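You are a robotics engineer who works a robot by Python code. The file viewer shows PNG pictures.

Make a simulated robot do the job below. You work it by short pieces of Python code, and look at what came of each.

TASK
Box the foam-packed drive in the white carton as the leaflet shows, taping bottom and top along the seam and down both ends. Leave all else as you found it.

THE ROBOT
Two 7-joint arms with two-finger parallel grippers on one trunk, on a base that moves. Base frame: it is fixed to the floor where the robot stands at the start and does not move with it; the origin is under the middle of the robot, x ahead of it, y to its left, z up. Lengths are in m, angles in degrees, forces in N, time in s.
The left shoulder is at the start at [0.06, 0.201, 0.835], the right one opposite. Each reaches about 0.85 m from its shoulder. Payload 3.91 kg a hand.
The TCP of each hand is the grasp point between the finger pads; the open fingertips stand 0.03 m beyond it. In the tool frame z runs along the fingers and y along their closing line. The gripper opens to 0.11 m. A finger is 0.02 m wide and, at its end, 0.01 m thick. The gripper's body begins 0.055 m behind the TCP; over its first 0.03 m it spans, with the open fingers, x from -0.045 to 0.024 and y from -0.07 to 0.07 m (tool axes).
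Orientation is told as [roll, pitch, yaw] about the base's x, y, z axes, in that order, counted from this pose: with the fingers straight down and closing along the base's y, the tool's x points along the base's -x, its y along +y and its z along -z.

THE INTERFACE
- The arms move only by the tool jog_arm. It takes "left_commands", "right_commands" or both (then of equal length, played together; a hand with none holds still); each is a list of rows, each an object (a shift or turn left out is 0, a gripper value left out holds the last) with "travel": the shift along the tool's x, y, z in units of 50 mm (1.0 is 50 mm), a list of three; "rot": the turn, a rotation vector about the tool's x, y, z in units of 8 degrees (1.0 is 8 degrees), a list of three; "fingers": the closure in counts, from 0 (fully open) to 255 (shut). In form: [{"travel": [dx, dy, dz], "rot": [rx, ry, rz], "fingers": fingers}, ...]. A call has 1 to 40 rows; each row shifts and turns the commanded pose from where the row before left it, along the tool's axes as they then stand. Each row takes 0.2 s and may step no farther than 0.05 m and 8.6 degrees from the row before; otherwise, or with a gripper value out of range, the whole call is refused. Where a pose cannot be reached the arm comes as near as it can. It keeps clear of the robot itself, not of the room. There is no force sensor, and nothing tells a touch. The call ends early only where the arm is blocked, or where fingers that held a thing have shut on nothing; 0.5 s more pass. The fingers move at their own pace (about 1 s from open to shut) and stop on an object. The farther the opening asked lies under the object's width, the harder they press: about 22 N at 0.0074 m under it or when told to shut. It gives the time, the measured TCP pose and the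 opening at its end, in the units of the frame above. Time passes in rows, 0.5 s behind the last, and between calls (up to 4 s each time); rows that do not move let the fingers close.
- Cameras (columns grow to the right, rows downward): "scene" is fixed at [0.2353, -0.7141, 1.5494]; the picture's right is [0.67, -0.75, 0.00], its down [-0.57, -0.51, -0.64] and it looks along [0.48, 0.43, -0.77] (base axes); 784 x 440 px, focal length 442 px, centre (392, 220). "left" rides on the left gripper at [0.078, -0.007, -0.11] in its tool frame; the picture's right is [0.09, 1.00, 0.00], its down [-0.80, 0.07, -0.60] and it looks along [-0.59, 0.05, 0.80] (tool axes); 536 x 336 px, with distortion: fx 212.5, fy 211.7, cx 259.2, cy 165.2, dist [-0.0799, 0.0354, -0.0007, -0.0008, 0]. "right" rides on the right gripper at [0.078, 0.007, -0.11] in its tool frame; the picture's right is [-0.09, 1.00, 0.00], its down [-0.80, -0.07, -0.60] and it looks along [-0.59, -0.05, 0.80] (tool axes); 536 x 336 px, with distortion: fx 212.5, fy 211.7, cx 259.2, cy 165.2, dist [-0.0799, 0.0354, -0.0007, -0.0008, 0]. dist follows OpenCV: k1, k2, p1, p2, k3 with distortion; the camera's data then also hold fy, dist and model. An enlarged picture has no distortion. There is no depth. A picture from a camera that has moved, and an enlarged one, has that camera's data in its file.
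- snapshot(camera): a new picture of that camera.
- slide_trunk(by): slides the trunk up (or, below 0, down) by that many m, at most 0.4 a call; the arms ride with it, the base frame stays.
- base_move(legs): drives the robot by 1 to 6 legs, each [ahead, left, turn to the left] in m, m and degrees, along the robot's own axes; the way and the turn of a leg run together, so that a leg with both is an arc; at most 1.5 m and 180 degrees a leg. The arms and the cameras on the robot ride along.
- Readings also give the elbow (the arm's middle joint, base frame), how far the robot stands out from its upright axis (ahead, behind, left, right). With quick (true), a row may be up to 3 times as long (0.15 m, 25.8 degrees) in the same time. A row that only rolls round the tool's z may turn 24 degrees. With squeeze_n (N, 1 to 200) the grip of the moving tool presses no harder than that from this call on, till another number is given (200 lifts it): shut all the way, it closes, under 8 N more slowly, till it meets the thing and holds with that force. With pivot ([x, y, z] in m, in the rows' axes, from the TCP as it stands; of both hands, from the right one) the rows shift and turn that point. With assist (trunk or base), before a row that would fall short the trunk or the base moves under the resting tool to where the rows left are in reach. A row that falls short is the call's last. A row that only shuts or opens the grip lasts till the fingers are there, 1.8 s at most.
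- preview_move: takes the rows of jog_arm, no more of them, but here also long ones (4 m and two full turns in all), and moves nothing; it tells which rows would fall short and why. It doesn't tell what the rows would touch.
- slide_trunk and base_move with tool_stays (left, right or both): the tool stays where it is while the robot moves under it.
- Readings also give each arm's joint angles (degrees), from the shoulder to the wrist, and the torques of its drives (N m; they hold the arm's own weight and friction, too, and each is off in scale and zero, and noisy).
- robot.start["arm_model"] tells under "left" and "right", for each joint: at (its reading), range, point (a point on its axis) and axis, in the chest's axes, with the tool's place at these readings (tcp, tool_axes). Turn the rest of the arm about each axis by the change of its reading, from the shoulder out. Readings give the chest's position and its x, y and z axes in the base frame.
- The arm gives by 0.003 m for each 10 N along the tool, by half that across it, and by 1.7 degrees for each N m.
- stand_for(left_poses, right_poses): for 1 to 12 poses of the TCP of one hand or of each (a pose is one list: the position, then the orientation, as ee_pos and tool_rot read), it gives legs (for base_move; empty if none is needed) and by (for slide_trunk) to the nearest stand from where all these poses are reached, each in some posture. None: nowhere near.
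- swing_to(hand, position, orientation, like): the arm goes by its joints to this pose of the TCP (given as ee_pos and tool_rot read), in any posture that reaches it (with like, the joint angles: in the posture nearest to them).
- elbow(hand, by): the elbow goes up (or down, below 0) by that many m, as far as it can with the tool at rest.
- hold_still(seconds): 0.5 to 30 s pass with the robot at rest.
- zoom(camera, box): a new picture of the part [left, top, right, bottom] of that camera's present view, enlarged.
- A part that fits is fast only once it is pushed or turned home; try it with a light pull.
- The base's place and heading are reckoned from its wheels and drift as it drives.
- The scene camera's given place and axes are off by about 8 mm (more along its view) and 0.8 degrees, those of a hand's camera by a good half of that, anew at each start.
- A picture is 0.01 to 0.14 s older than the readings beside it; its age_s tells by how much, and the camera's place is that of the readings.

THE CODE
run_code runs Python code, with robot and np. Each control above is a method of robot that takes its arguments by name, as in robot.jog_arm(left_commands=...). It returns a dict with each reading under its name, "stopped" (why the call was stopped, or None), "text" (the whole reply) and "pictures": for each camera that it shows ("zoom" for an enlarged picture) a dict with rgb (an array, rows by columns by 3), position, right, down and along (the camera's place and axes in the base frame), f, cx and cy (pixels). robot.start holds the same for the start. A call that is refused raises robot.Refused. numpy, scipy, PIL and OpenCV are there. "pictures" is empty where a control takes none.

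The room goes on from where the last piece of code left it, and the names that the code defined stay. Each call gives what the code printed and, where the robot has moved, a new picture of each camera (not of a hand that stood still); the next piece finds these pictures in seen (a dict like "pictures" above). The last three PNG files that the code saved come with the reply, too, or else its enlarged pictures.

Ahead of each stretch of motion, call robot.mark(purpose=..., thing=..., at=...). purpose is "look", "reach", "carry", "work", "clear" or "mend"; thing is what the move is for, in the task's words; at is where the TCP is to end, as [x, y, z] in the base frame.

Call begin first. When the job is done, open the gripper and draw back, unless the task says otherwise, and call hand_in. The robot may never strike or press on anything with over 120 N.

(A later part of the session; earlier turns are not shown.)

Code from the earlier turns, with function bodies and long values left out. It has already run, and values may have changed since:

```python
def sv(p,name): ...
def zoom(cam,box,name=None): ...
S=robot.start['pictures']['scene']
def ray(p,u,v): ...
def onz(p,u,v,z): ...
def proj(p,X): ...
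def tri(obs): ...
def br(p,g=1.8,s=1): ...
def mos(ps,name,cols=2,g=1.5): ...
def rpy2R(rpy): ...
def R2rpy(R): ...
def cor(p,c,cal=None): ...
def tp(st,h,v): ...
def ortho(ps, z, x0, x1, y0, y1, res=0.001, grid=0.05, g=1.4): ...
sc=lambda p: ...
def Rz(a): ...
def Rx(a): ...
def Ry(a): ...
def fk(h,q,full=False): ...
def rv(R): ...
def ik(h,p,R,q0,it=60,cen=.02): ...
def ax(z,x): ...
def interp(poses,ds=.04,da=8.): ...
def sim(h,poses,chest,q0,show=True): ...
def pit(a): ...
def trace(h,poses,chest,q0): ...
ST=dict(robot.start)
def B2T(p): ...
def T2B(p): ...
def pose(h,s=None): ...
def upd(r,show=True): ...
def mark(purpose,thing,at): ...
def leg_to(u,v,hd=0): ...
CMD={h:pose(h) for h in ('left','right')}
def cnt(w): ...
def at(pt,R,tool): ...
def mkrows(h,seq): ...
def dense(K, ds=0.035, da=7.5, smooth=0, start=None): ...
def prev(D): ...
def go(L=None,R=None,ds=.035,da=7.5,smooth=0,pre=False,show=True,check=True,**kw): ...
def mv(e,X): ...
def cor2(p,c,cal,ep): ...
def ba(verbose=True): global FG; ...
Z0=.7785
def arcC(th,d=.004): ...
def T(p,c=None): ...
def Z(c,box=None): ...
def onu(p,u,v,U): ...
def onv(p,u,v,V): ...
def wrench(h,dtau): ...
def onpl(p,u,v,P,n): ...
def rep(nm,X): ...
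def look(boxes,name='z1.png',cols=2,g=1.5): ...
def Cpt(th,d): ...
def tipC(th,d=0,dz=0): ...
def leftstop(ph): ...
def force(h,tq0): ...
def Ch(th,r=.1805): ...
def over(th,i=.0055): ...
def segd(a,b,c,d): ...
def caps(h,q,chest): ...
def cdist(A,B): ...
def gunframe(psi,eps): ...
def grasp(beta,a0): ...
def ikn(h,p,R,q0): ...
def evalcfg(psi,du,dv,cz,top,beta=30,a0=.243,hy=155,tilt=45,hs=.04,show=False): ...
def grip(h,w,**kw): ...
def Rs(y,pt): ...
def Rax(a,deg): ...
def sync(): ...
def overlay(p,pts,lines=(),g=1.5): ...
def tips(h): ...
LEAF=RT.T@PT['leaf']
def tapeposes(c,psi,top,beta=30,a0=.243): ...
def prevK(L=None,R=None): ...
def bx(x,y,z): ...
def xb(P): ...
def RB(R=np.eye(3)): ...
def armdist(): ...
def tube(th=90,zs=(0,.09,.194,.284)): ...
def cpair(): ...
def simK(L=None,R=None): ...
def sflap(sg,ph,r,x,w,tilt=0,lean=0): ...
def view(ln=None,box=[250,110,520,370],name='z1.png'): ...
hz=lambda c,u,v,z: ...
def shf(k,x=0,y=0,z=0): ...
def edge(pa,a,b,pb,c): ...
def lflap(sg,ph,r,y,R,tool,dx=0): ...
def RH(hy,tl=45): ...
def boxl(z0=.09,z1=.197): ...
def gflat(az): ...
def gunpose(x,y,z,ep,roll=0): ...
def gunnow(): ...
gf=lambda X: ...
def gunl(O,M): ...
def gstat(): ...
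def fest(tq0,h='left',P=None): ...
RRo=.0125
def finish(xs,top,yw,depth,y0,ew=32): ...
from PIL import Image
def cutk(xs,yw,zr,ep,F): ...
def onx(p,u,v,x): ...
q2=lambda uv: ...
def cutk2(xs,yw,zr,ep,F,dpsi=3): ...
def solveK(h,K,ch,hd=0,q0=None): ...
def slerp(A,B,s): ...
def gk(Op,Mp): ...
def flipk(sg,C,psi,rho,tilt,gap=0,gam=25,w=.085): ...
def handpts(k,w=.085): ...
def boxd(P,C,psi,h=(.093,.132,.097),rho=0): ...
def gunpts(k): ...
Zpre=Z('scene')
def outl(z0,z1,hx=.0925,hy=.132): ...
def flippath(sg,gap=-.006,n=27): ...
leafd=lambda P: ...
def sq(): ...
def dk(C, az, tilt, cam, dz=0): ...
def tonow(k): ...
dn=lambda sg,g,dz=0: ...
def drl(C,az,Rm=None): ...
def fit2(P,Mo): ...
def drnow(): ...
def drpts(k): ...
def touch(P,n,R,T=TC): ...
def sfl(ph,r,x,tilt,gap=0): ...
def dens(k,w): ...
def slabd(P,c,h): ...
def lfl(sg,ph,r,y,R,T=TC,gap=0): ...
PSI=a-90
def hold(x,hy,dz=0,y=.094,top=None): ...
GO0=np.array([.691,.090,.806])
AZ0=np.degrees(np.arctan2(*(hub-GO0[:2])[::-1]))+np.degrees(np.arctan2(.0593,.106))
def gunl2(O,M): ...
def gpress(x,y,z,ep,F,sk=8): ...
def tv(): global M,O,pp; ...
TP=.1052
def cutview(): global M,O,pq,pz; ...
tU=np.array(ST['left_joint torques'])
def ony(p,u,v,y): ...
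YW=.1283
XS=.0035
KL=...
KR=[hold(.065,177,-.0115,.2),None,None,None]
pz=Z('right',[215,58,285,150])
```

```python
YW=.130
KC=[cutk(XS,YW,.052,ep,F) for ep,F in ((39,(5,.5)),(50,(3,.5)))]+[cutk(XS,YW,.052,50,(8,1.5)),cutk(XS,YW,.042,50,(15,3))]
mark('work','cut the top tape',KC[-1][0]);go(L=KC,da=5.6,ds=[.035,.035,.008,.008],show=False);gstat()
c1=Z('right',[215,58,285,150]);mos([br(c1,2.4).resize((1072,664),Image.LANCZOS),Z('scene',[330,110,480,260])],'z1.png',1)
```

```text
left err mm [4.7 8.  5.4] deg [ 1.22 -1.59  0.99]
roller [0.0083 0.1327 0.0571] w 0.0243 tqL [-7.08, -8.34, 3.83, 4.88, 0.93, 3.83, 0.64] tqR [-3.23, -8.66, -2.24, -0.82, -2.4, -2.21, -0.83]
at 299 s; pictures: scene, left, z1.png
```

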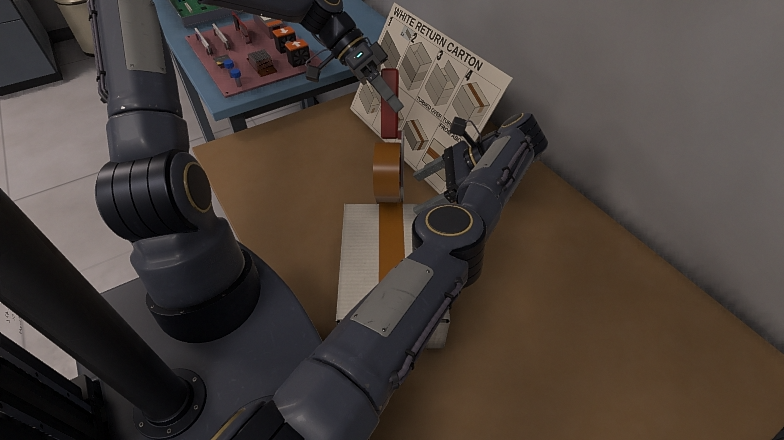

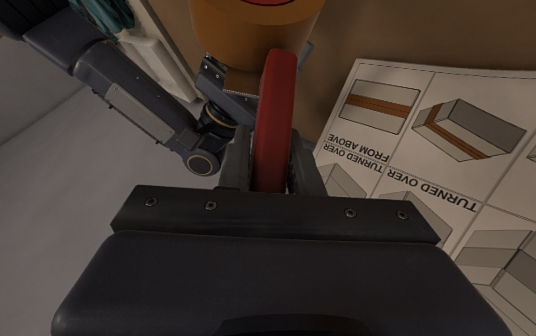

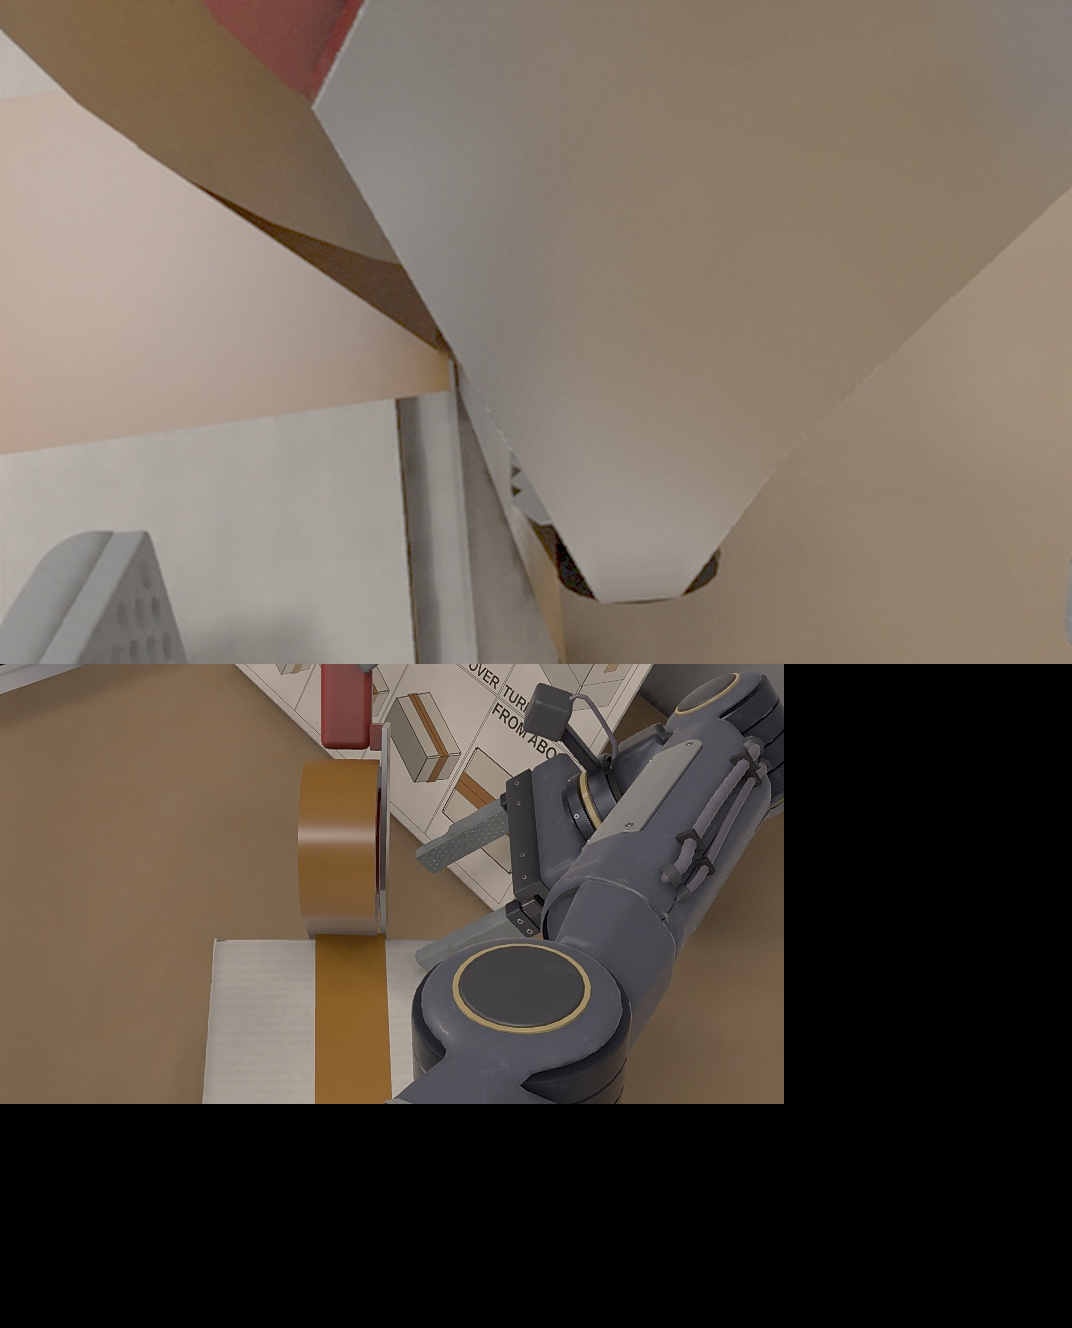

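```python
K=[cutk(XS,YW+.02,.056,47,(0,0))]
mark('clear','tape gun',K[-1][0]);go(L=K,ds=.02,show=False);gstat();O,M=gunnow()
c1=Z('right',[215,50,325,160]);pp=[Z('scene',[330,60,480,260]),Z('left',[140,0,400,200]),Z('right')];mos([br(c1,2.4).resize((784,486),Image.LANCZOS)]+[overlay(p,[],gunl2(O,M)) for p in pp],'z1.png')
```

```text
left err mm [ 0.8 -0.7 -0.1] deg [-0.05  0.33 -0.26]
roller [0.003  0.1618 0.0565] w 0.0239 tqL [-3.95, -17.81, 6.53, -5.46, 1.89, 0.53, 0.08] tqR [-3.59, -8.88, -2.15, -0.81, -2.27, -2.21, -0.85]
at 300 s; pictures: scene, left, z1.png
```

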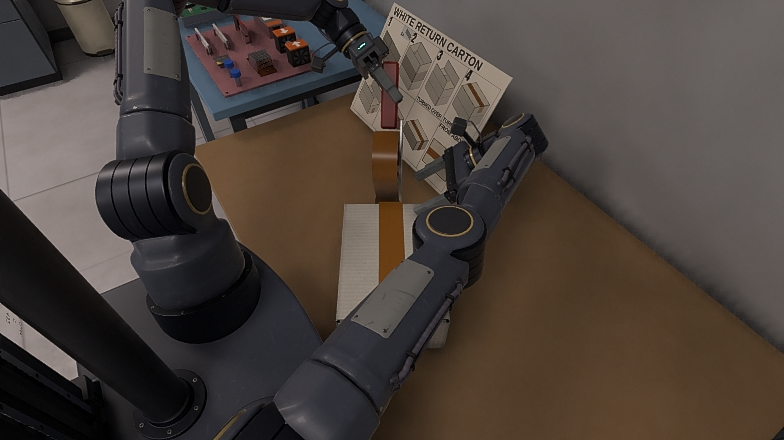

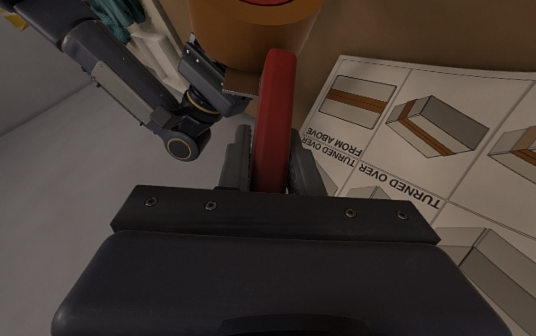

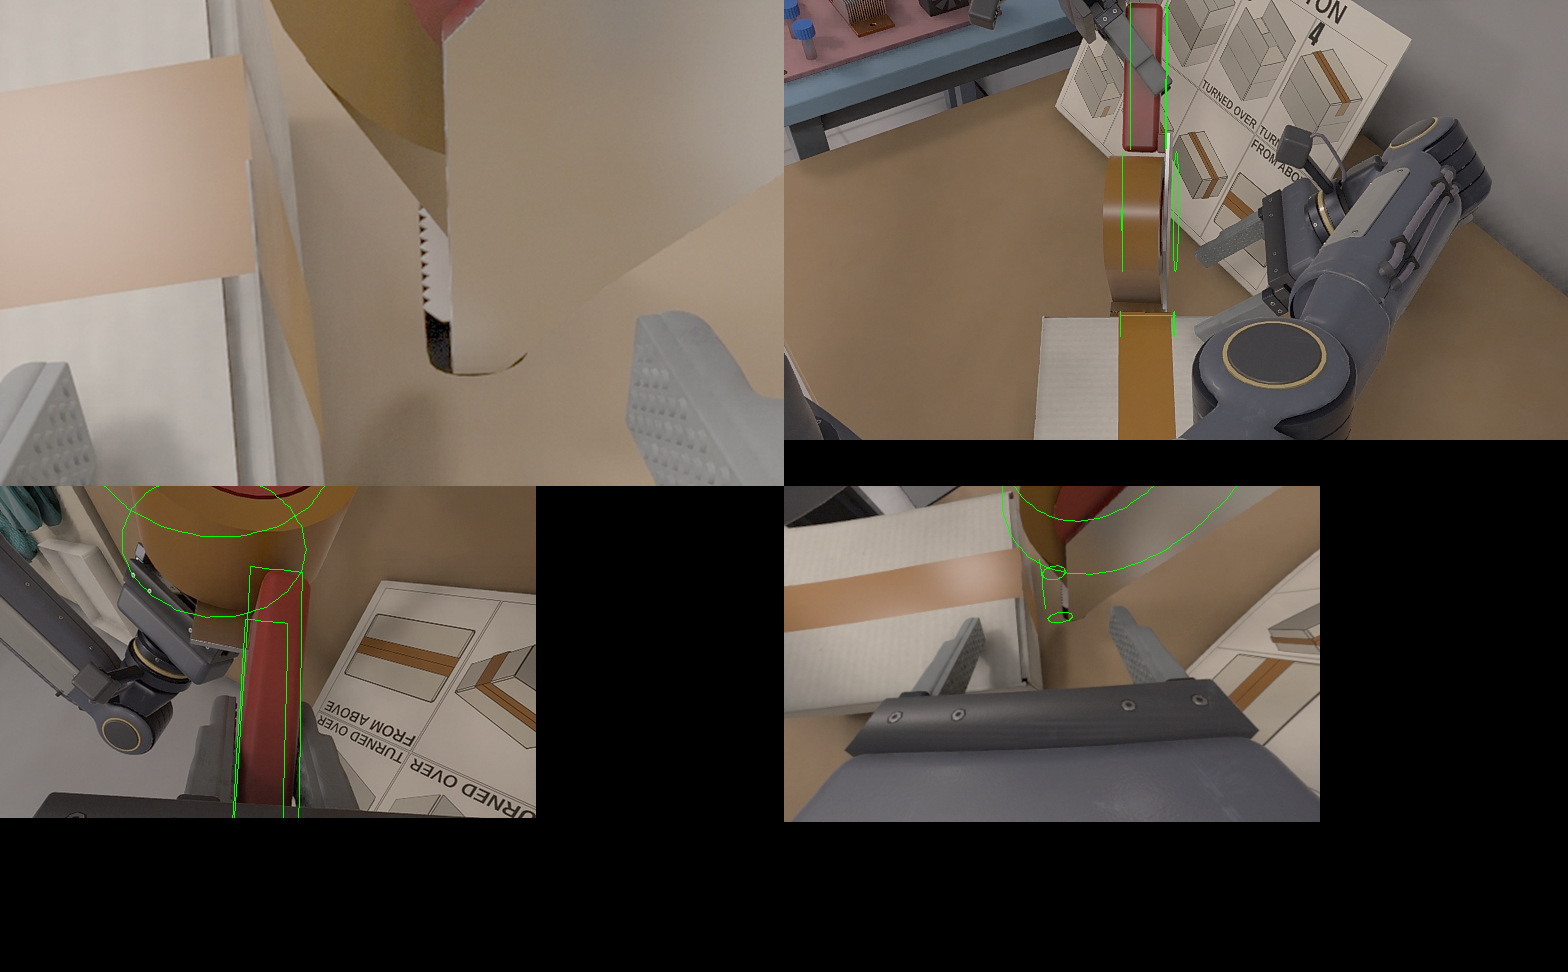

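```python
GM0=gflat(AZ0)
KR=[hold(.075,176,.02,.19)+(.11,),hold(.13,165,.05,.03),(np.array([.735,-.50,.985]),RH(146,42))]
mark('clear','white carton',KR[-1][0]);go(R=KR,ds=[.017,.042,.042],smooth=1)
pp=[Z('scene',[310,180,480,360]),Z('right'),Z('scene',[350,295,440,355]),Z('right',[100,0,340,150])];mos([br(p,1.8) for p in pp],'z1.png')
ch0=B2T(ST['chest position']);kh=gk(GO0,GM0)
for d in ((0,0),(-.02,.08),(-.03,.13),(-.04,.18)):
    s=np.r_[d,0];print(d,prevK(L=[(kh[0]-s+[0,0,.04],kh[1]),(kh[0]-s,kh[1]),(kh[0]-s+[0,-.02,.1],kh[1])])[:150],solveK('left',[(kh[0]-s,kh[1])],ch0,-.65))
```

```text
left [0.8534 0.0502 1.0309] z [ 0.242 -0.778 -0.58 ] x [-0.895  0.052 -0.443] w 0.024 q [ 60.  44.  45.  76.   7.  69. -45.] tq [-5.06, -16.78, 5.79, -5.39, 1.8, 0.52, 0.07]
right [ 0.7328 -0.4997  0.9854] z [-0.31   0.677 -0.668] x [-0.283  0.605  0.744] w 0.1099 q [ 60.  62.  73.  97. -31.  80.  88.] tq [-4.48, -12.84, 6.15, -1.29, 0.93, -0.01, -0.03]
t 303.6 chest [ 0.3314 -0.2958  1.1055]
right err mm [-2.2  0.3  0.4] deg [ 0.18 -0.14 -0.17]
(0, 0) left hand would fall short: row 1, 2, 3 (row 1: joint 6 at its end (1 is at the shoulder); short by 0.018 m and 5.0 degrees; another posture of the ar [([67, 86, 15, 2, 7, 115, 37], np.float64(16.9), [0.53, 0.21, 1.02])]
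(-0.02, 0.08) every row is in reach [([65, 69, 8, 42, 14, 94, 35], np.float64(0.0), [0.53, 0.21, 1.12])]
(-0.03, 0.13) every row is in reach [([63, 64, 8, 57, 16, 83, 35], np.float64(0.0), [0.53, 0.21, 1.15])]
(-0.04, 0.18) every row is in reach [([60, 60, 8, 68, 18, 75, 35], np.float64(0.0), [0.54, 0.2, 1.18])]
at 304 s; pictures: scene, right, z1.png
```

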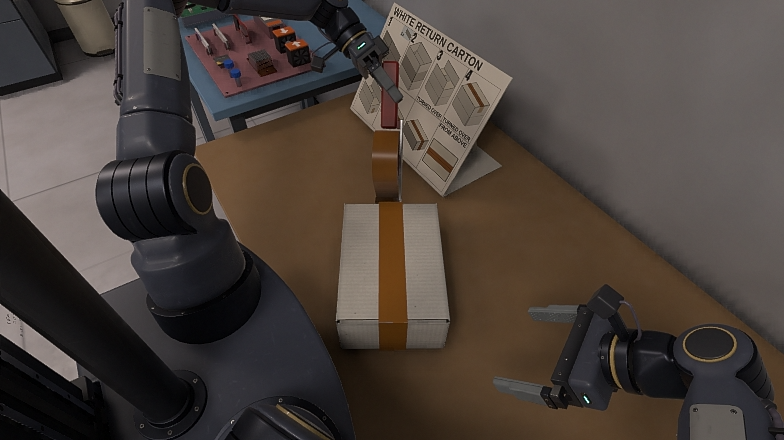

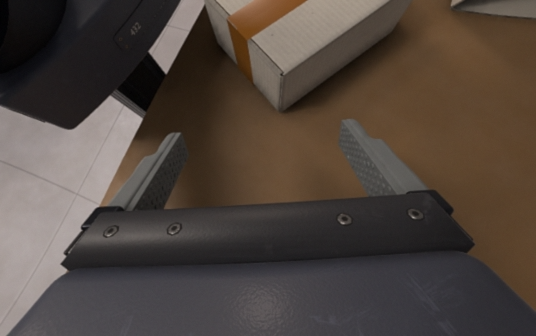

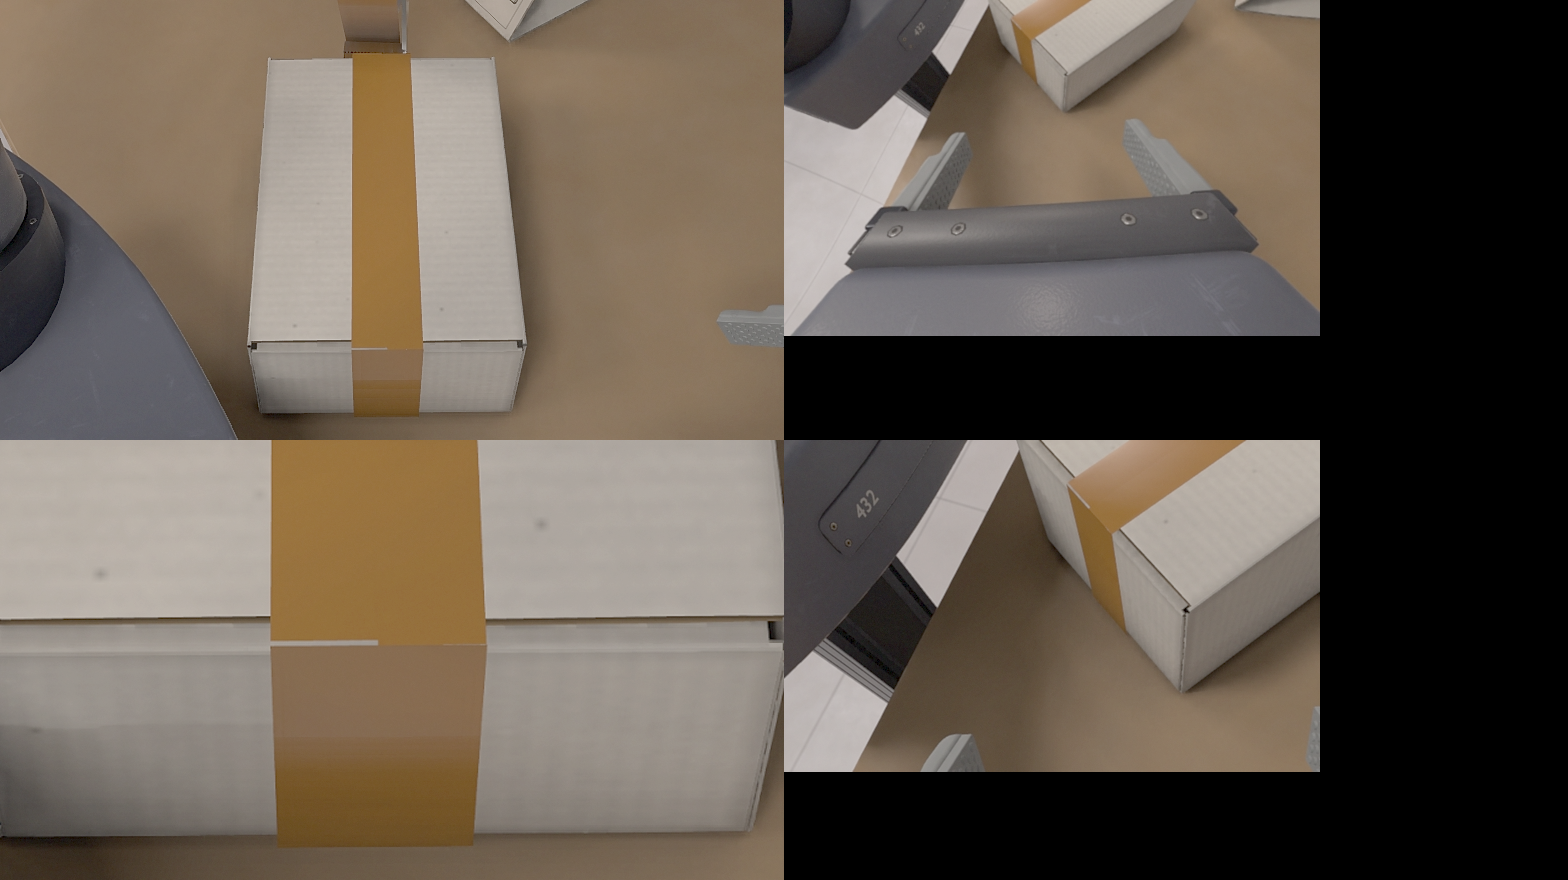

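```python
gR=grasp(37,.238)[1];gp=np.array([.031,.2395,.003]);kh=gk(GO0,GM0)
mark('carry','tape gun',kh[0])
r=robot.base_move(legs=[leg_to(ch0[0]-.04,ch0[1]+.125,-.65)]);upd(r,False);sync();assert not r['stopped']
O,M=gunnow();tg=GO0+[0,-.003,.022]
K=[gk(O+(tg-O)*s+[0,0,z],slerp(M,GM0,s)) for s,z in ((.25,.008),(.5,.012),(.75,.012),(1,0))]
D=go(L=K,pre=True,ds=.04,da=8.3)['left'];g_=min(gunpts(k)[:,2].min() for k in D)-Z0
vd=min(np.linalg.norm(np.r_[dens(k,.03),[k[0]+k[1]@[.045*np.cos(t),.06*np.sin(t),z] for t in np.arange(12)*np.pi/6 for z in (-.18,-.205,-.23,-.25)]]-[.654,.546,.88],axis=1).min() for k in D);print(O,g_,vd);assert g_>.012 and vd>.035
go(L=K,ds=.04,da=8.3)
O,M=gunnow();pp=[Z('scene',[190,30,400,220]),Z('left'),Z('scene',[200,40,300,120]),Z('right')];mos([overlay(p,[LEAF],gunl(O,M)) for p in pp],'z1.png');mos([overlay(pp[0],[],gunl2(GO0+[0,0,.022],GM0))],'z2.png',1)
```

```text
16 rows / 1 : every row is in reach
[0.7451 0.0543 0.835 ] 0.023500000000000076 0.048212440194621536
left [0.6842 0.3276 0.8319] z [ 0.121 -0.788 -0.603] x [ 0.093 -0.596  0.798] w 0.0218 q [62. 61.  9. 57. 16. 85. 37.] tq [-4.28, -19.78, 2.63, -4.61, 1.31, 1.66, -0.37]
right [ 0.6954 -0.3723  0.9846] z [-0.313  0.677 -0.667] x [-0.281  0.604  0.745] w 0.1099 q [ 60.  62.  73.  97. -31.  80.  88.] tq [-4.28, -13.06, 5.93, -1.37, 0.93, 0.07, -0.01]
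t 309.0 chest [ 0.2917 -0.169   1.105 ]
left err mm [-0.3 -0.8  0.9] deg [ 0.09  0.07 -0.15]
at 309 s; pictures: scene, right, left, z1.png, z2.png
```

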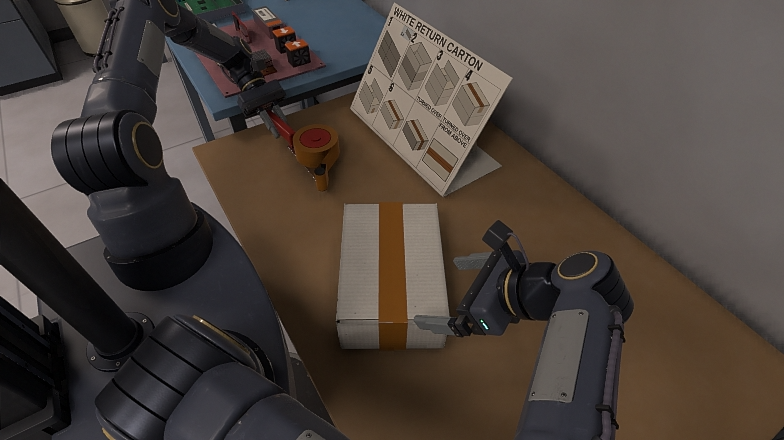

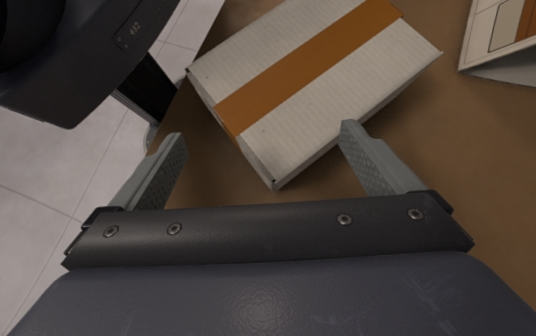

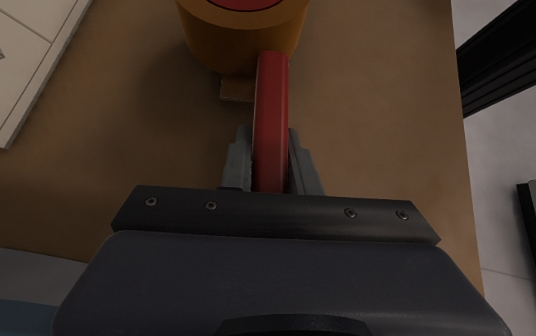

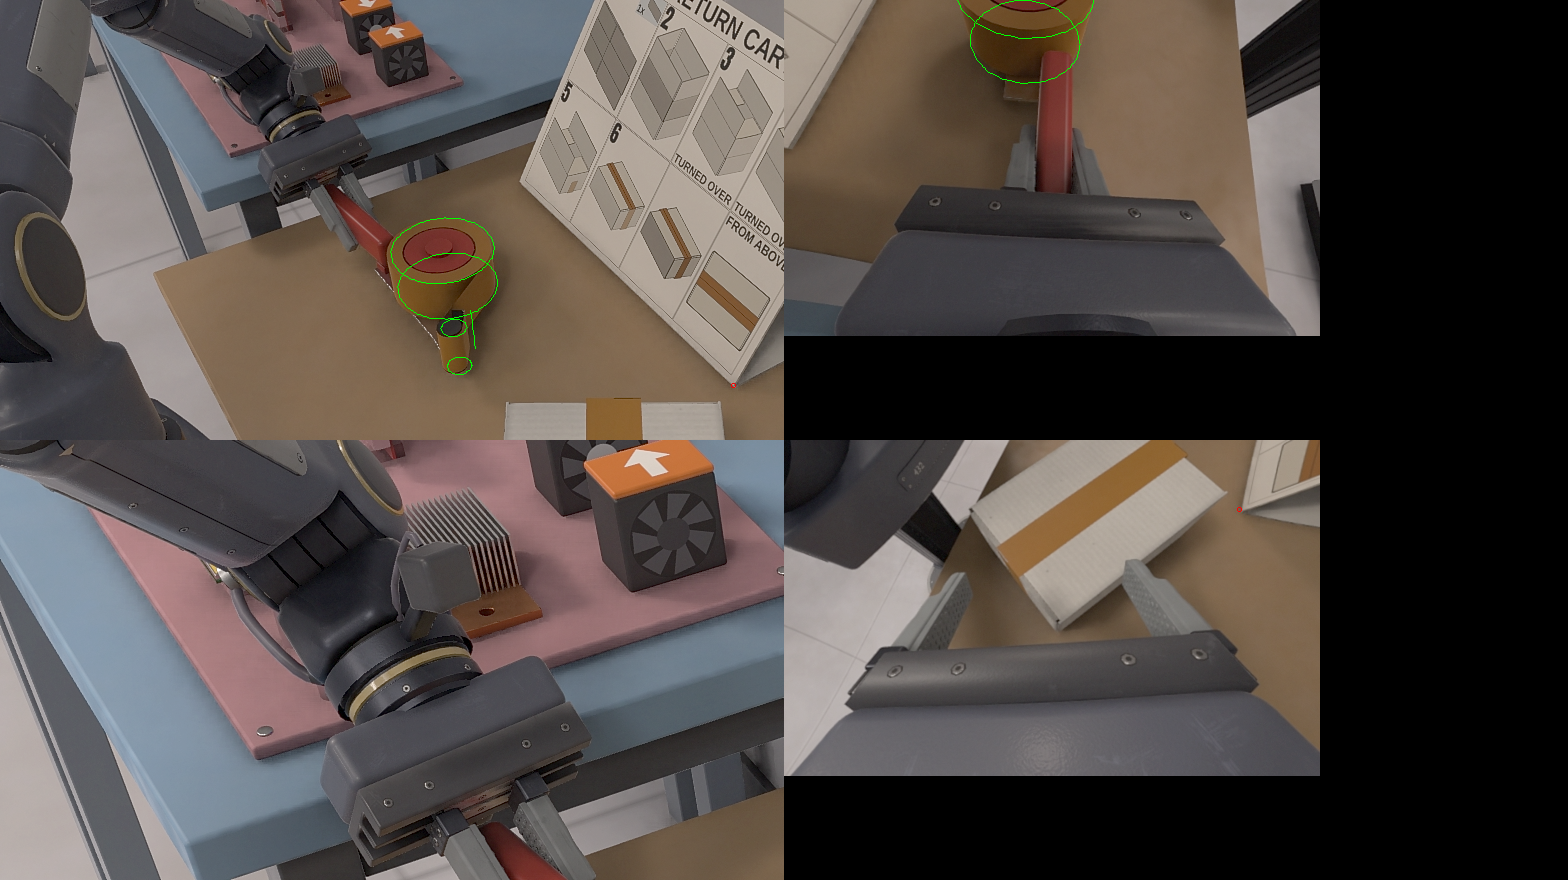

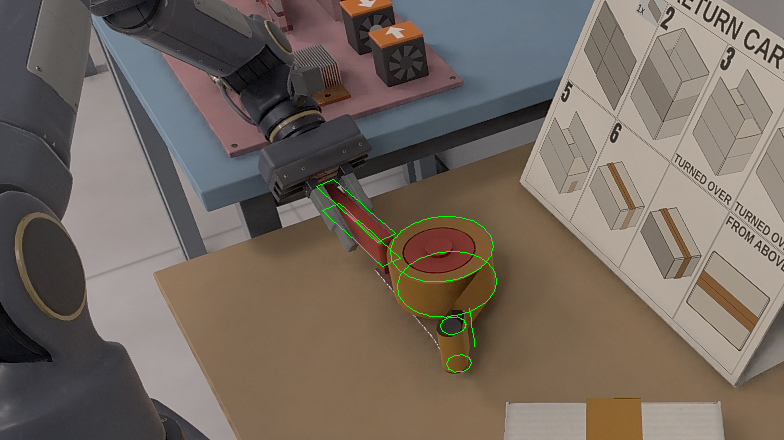

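```python
go(L=[gk(GO0+[.003,-.003,.0005],GM0)],ds=.006)
pp=[Z('scene',[190,30,400,220]),Z('left')];mos([overlay(p,[],gunl(GO0,GM0)) for p in pp],'z1.png')
```

```text
left [0.6898 0.3283 0.8178] z [ 0.126 -0.779 -0.614] x [ 0.082 -0.609  0.789] w 0.0218 q [62. 64.  9. 53. 15. 85. 37.] tq [3.1, 2.45, -1.36, 1.01, 1.38, 1.41, -0.29]
right [ 0.6945 -0.3766  0.9844] z [-0.311  0.678 -0.667] x [-0.282  0.604  0.745] w 0.1099 q [ 60.  62.  73.  97. -32.  80.  88.] tq [-4.67, -13.59, 5.84, -1.15, 0.89, -0.02, 0.01]
t 310.3 chest [ 0.2882 -0.1746  1.1062]
left err mm [ 2.3 -0.1  8.3] deg [ 1.   -0.59 -0.31]
at 310 s; pictures: scene, right, left, z1.png
```

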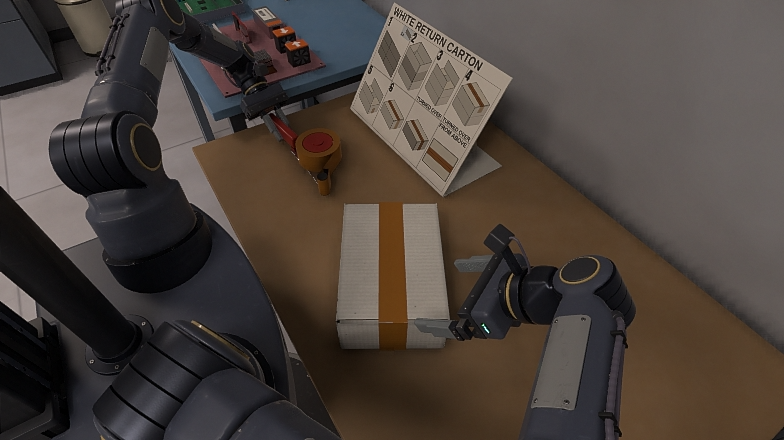

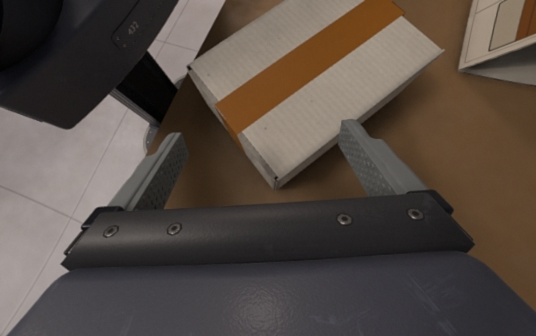

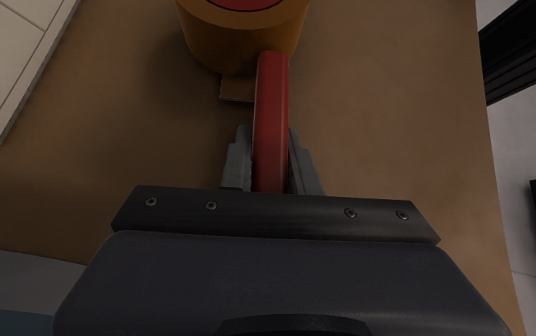

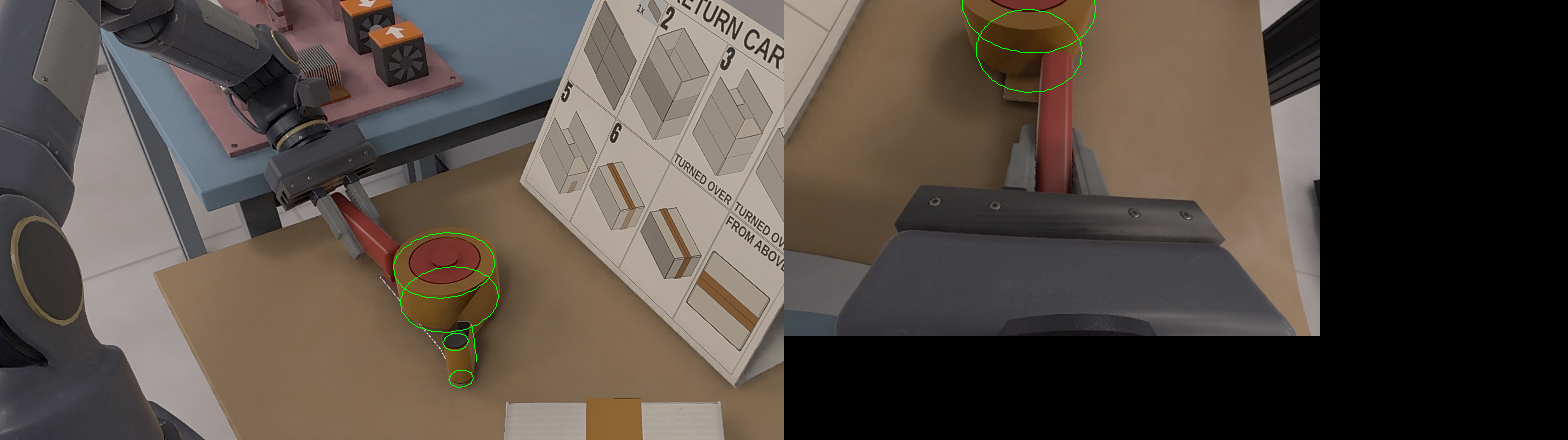

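```python
d=np.array(ST['left_joint torques'])-np.array([-4.28,-19.78,2.63,-4.61,1.31,1.66,-.37]);ch=B2T(ST['chest position']);qC=list(ST['left_joint angles'])
pp_,RR_,pts,axs=fk('left',qC,True);pts=pts+ch;print('joints',pts[3:],axs[4:])
cC=Z('scene',[195,30,295,110])
k=CMD['left'];mark('mend','tape gun',k[0]+[0,-.005,.028]);go(L=[(k[0]+[-.002,-.005,.028],k[1])],ds=.015)
res=[]
for u in np.arange(.56,.78,.01):
  for v in np.arange(.42,.62,.01):
    for z in (.83,.86,.89):
      for nj in (5,6,7):
        J=np.cross(axs,np.array([u,v,z])-pts);J[nj:]=0;w=1/np.array([.8,1.2,.5,.5,.15,.15,.06]);F,*_=np.linalg.lstsq(J*w[:,None],-d*w,rcond=None);res.append((round(float(np.linalg.norm((J@F+d)*w)),2),nj,round(u,2),round(v,2),z,F.round(1).tolist()))
for nj in (5,6,7): print(sorted(r for r in res if r[1]==nj)[:3])
mos([cC,Z('scene',[195,30,295,110])],'z1.png')
```

```text
joints [[0.4895 0.3307 1.1515]
 [0.5422 0.3824 1.0842]
 [0.6542 0.4922 0.9413]
 [0.6637 0.4376 0.8985]] [[-0.5276 -0.5174  0.6738]
 [-0.8442  0.2312 -0.4836]
 [-0.1365  0.7798  0.6109]]
left [0.6851 0.3252 0.8382] z [ 0.121 -0.787 -0.605] x [ 0.092 -0.598  0.797] w 0.0218 q [62. 60.  9. 58. 16. 85. 37.] tq [-4.11, -19.36, 2.74, -5.04, 1.35, 1.7, -0.3]
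right [ 0.6942 -0.3721  0.9858] z [-0.312  0.676 -0.668] x [-0.282  0.606  0.744] w 0.1099 q [ 60.  62.  73.  97. -31.  80.  88.] tq [-4.35, -12.97, 6.09, -1.3, 0.88, 0.05, 0.0]
t 311.7 chest [ 0.2924 -0.1698  1.1053]
left err mm [-0.4  1.8  0.7] deg [ 0.2   0.03 -0.17]
[(2.14, 5, np.float64(0.62), np.float64(0.5), 0.83, [-0.6, -12.6, 48.2]), (2.14, 5, np.float64(0.63), np.float64(0.5), 0.86, [-1.9, -13.7, 47.8]), (2.14, 5, np.float64(0.63), np.float64(0.51), 0.83, [-1.9, -14.1, 47.9])]
[(1.55, 6, np.float64(0.64), np.float64(0.52), 0.83, [-2.1, -14.0, 46.1]), (1.56, 6, np.float64(0.65), np.float64(0.52), 0.83, [-3.2, -14.0, 46.1]), (1.57, 6, np.float64(0.64), np.float64(0.51), 0.86, [-2.1, -13.7, 46.0])]
[(1.75, 7, np.float64(0.67), np.float64(0.53), 0.83, [-6.0, -17.1, 46.9]), (1.93, 7, np.float64(0.67), np.float64(0.52), 0.86, [-8.4, -18.8, 48.6]), (2.15, 7, np.float64(0.66), np.float64(0.51), 0.89, [-4.4, -16.1, 45.5])]
at 312 s; pictures: scene, right, left, z1.png
```

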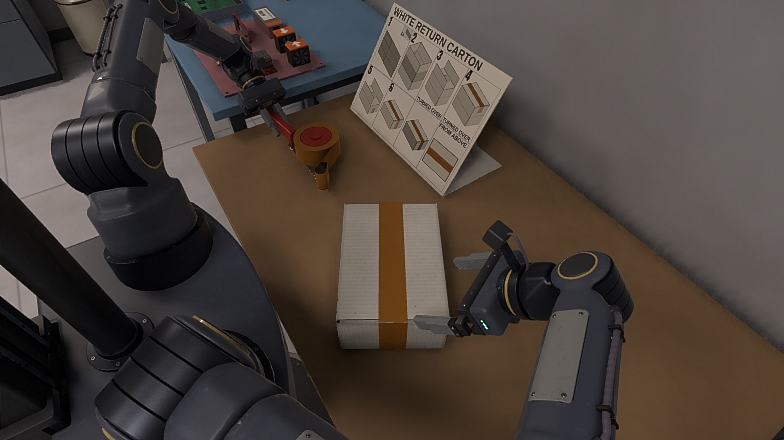

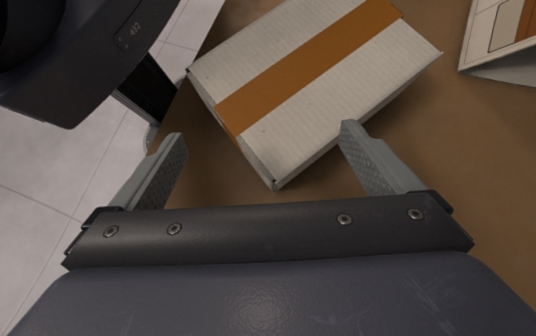

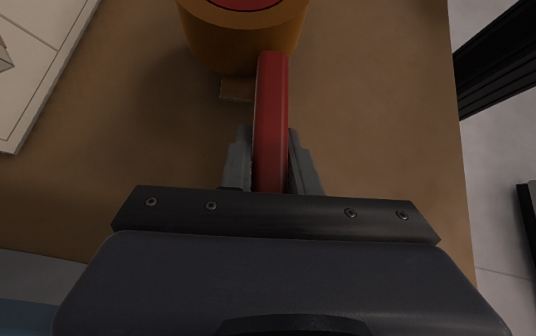

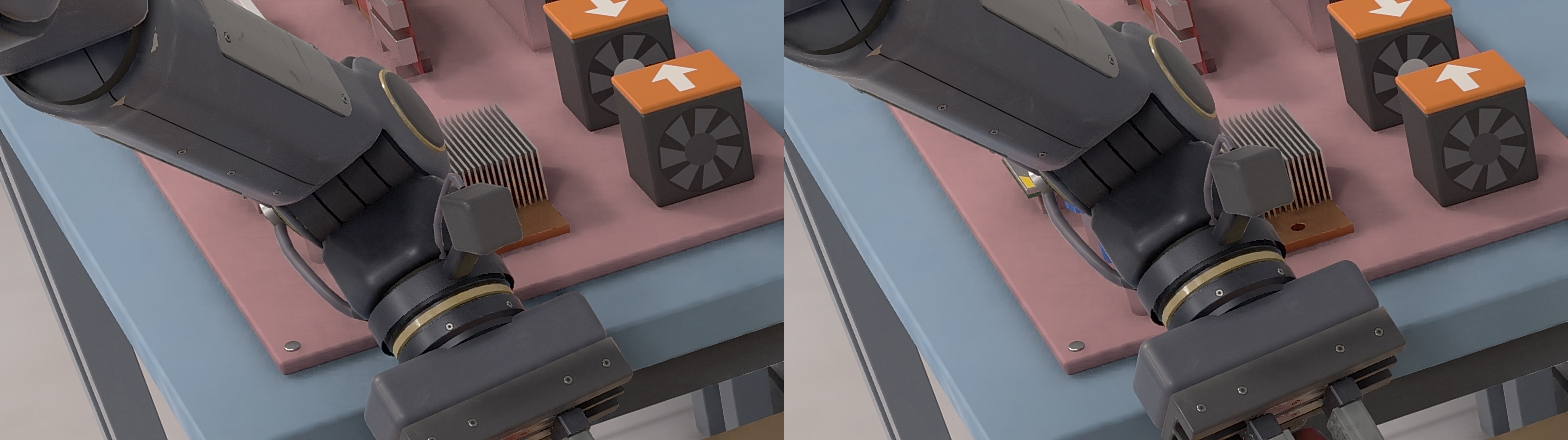

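```python
pl=Z('left',[0,230,110,336]);psn=Z('scene',[190,60,390,170]);mos([br(pl,2.2),psn,br(Z('left'),2)],'z1.png')
```

```text
at 312 s; pictures: z1.png
```

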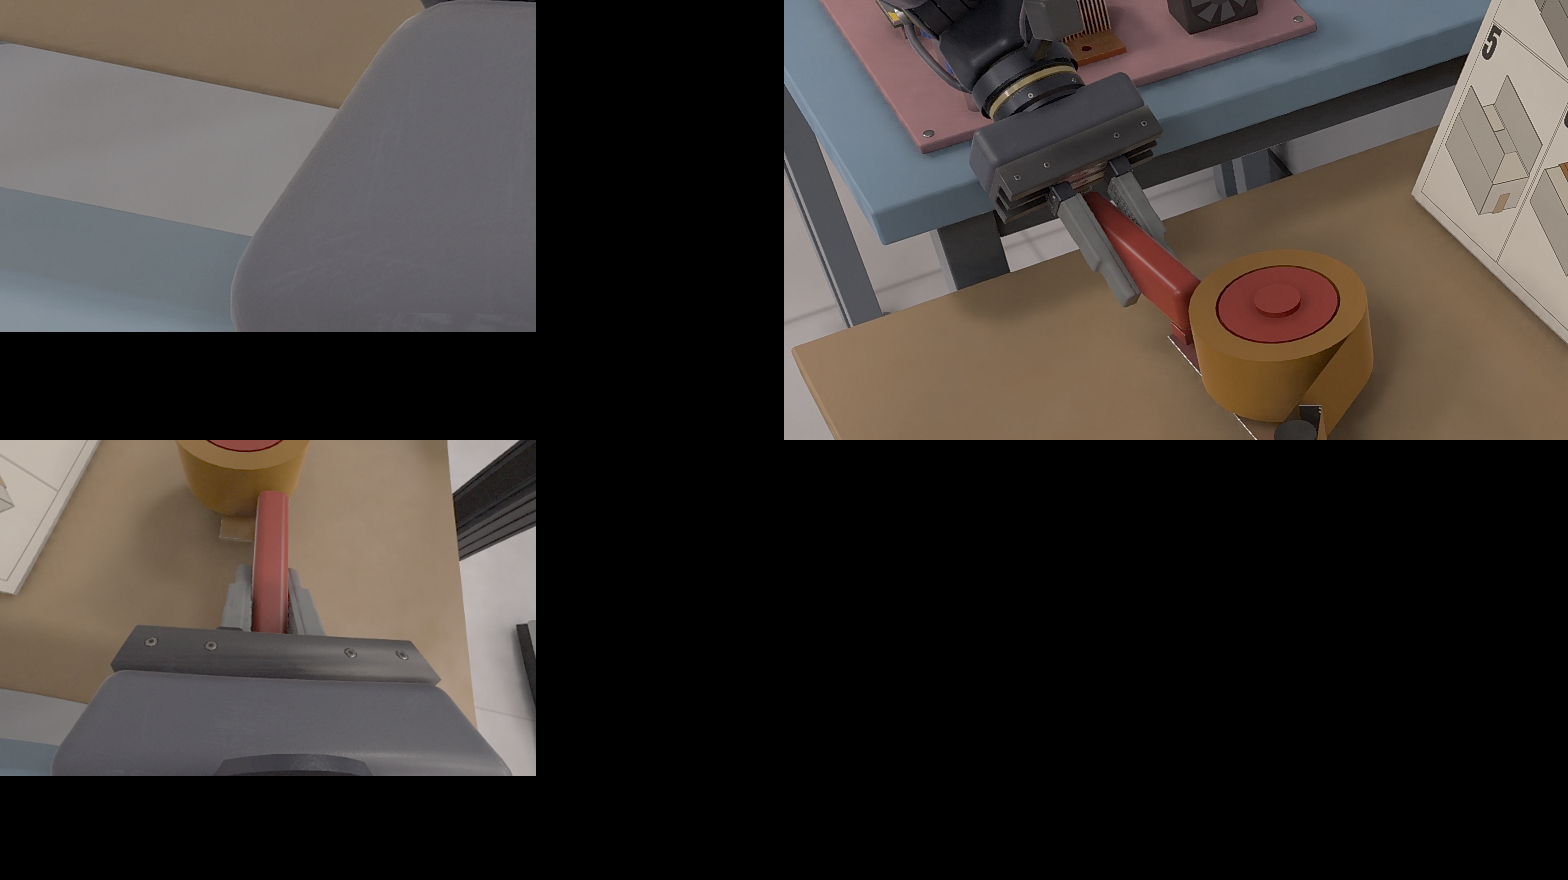

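```python
lo=bx(*edge(psn,(102,244),(672,54),pl,(120,211)));hi=bx(*edge(psn,(92,212),(690,22),pl,(60,305)));print(lo,hi,onv(psn,92,212,lo[1]+.012))
zm=hi[2]+.008
for uv,ut in (((238.5,86),(235,70)),((232,76),(228,61))):
    V=onz(Zpre,*uv,zm);print(V,onv(Zpre,*ut,V[1]))
hubp=GO0+GM0@[.0593,.106,0];GM4=gflat(AZ0+5.5);GO4=hubp+[.002,-.016,0]-GM4@[.0593,.106,0]
print('moves',[np.linalg.norm(GO4+GM4@p-GO0-GM0@p).round(3) for p in np.array([(0,0,0),(.0593,.106,0),(.028,.23,0),(.028,.293,0)])])
ch=B2T(ST['chest position']);k4=gk(GO4,GM4)
def wdist(q,P):
    p,R,pts,axs=fk('left',q,True);c=Rz(-.65)@pts[5]+ch;a=Rz(-.65)@axs[5];d=P-c;t=d@a;r=np.linalg.norm(d-t*a);return c.round(3),round(t,3),round(r,3)
q4,e,el=ik('left',Rz(.65)@(k4[0]-ch),Rz(.65)@k4[1],ST['left_joint angles'])
for P in ([.649,.51,.893],[.652,.53,.885]): print(wdist(qC,np.array(P)),wdist(q4,np.array(P)))
print((k4[0]+np.array([[-.047,y,-.112] for y in (-.03,.03)]+[[-.038,0,-.15]])@k4[1].T))
```

```text
[0.8151 0.4376 0.8222] [0.801  0.4424 0.8419] [0.5531 0.4496 0.8364]
[0.6462 0.5141 0.8499] [0.6491 0.5141 0.8973]
[0.6473 0.5711 0.8499] [0.6485 0.5711 0.8953]
moves [np.float64(0.024), np.float64(0.016), np.float64(0.023), np.float64(0.027)]
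(array([0.666, 0.493, 0.94 ]), np.float64(0.041), np.float64(0.033)) (array([0.634, 0.469, 0.932]), np.float64(0.011), np.float64(0.058))
(array([0.666, 0.493, 0.94 ]), np.float64(0.047), np.float64(0.049)) (array([0.634, 0.469, 0.932]), np.float64(0.015), np.float64(0.078))
[[0.6742 0.4317 0.8389]
 [0.6161 0.4167 0.8389]
 [0.639  0.4483 0.8689]]
at 312 s; pictures: none, as the robot has not moved
```

```python
mark('carry','tape gun',k4[0]);t0=np.array(ST['left_joint torques'])
go(L=[gk(GO4+[0,0,.02],GM4),gk(GO4+[0,0,.006],GM4)],ds=[.012,.007],show=False);t1=np.array(ST['left_joint torques']);print(t1-t0)
assert abs(t1[1]-t0[1])<6
go(L=[gk(GO4+[0,0,.0005],GM4)],ds=.003,show=False);print(np.array(ST['left_joint torques'])-t1)
pp=[Z('scene',[190,30,400,220]),Z('left')];mos([overlay(p,[],gunl(GO4,GM4)) for p in pp],'z1.png')
```

```text
left err mm [-0.6  0.   0.7] deg [0.08 0.08 0.05]
[ 0.57 -0.27  0.93  1.19 -0.1  -0.04  0.09]
left err mm [-0.2  0.5  0.3] deg [ 0.08  0.08 -0.05]
[ 0.56 -0.08 -0.55  0.17  0.01  0.   -0.09]
at 314 s; pictures: scene, left, z1.png
```

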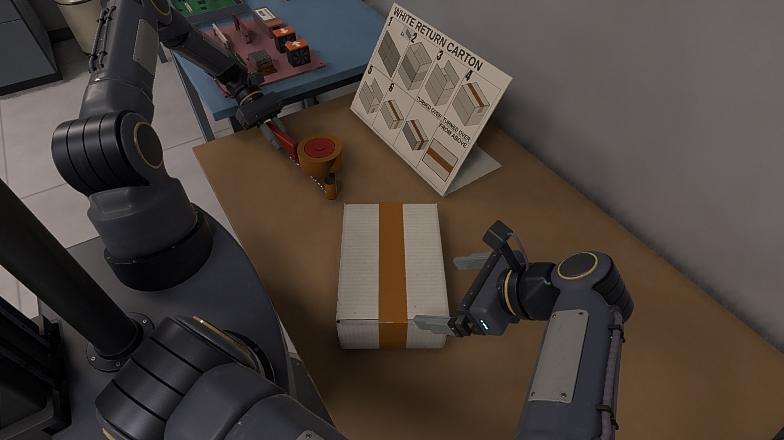

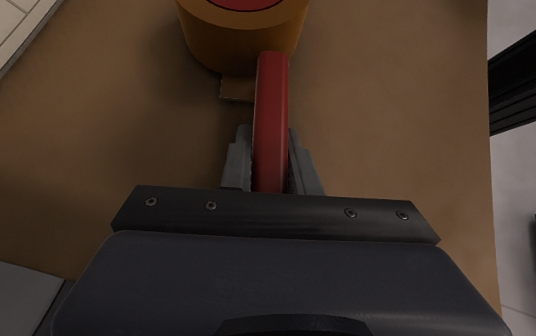

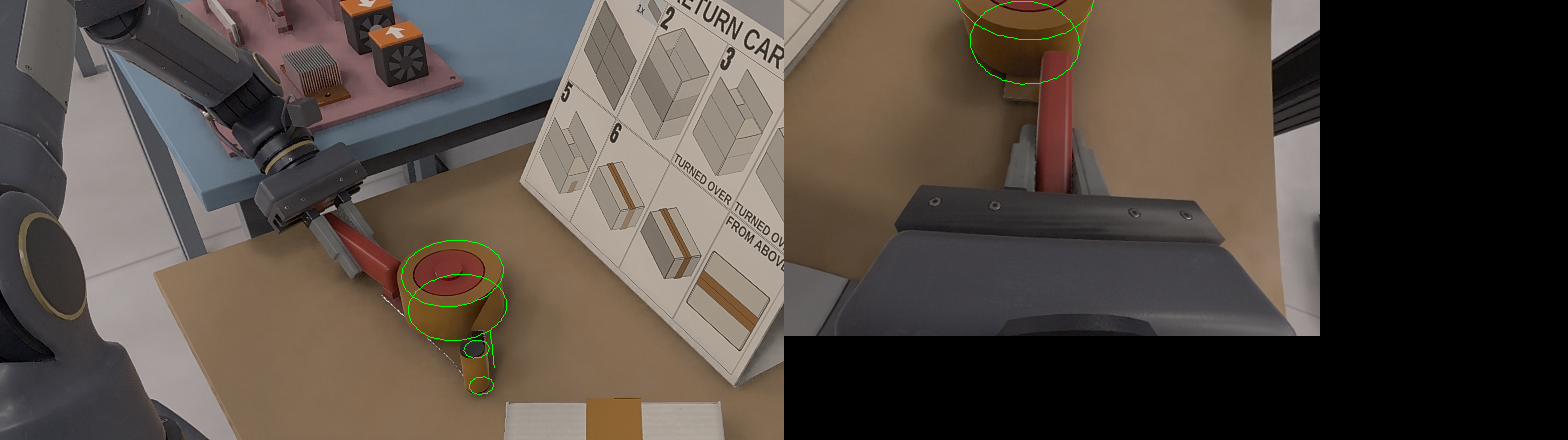

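```python
t1=np.array(ST['left_joint torques']);go(L=[gk(GO4+[0,0,-.0017],GM4)],ds=.003,show=False);print(np.array(ST['left_joint torques'])-t1)
k=CMD['left'];end=(k[0]+[-.06,-.06,.17],Rz(10)@k[1],.11)
mark('clear','tape gun',end[0]);grip('left',.06)
go(L=[(k[0]+[0,-.001,.025],k[1],.11),(k[0]+[-.005,-.008,.07],k[1],.11),end],ds=[.013,.03,.04])
pp=[Z('scene',[190,30,400,220]),Z('scene',[195,30,295,110]),Z('scene',[310,180,480,360]),Z('left')];mos([overlay(pp[0],[LEAF],gunl2(GO0,GM0))]+pp[1:],'z1.png')
mos([Image.fromarray(S['rgb']),Image.fromarray(Z('scene')['rgb'])],'z2.png')
```

```text
left err mm [-0.2  0.5  1.2] deg [ 0.11 -0.03 -0.09]
[ 0.21  1.45 -0.03 -0.25 -0.07 -0.31 -0.02]
left width 0.06
left [0.6151 0.2505 0.9764] z [ 0.328 -0.728 -0.602] x [ 0.248 -0.548  0.799] w 0.1102 q [ 72.  26.  13. 100.  28.  72.  39.] tq [-1.5, -13.76, 1.44, -4.49, 0.58, 0.8, -0.26]
right [ 0.6941 -0.3726  0.9855] z [-0.311  0.676 -0.668] x [-0.282  0.606  0.744] w 0.1099 q [ 60.  62.  73.  97. -31.  80.  88.] tq [-4.35, -13.53, 6.12, -1.45, 0.93, 0.06, -0.02]
t 318.0 chest [ 0.2909 -0.1699  1.1061]
left err mm [ 0.6  0.4 -0.9] deg [-0.02  0.05 -0.15]
at 318 s; pictures: scene, left, z1.png, z2.png
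```

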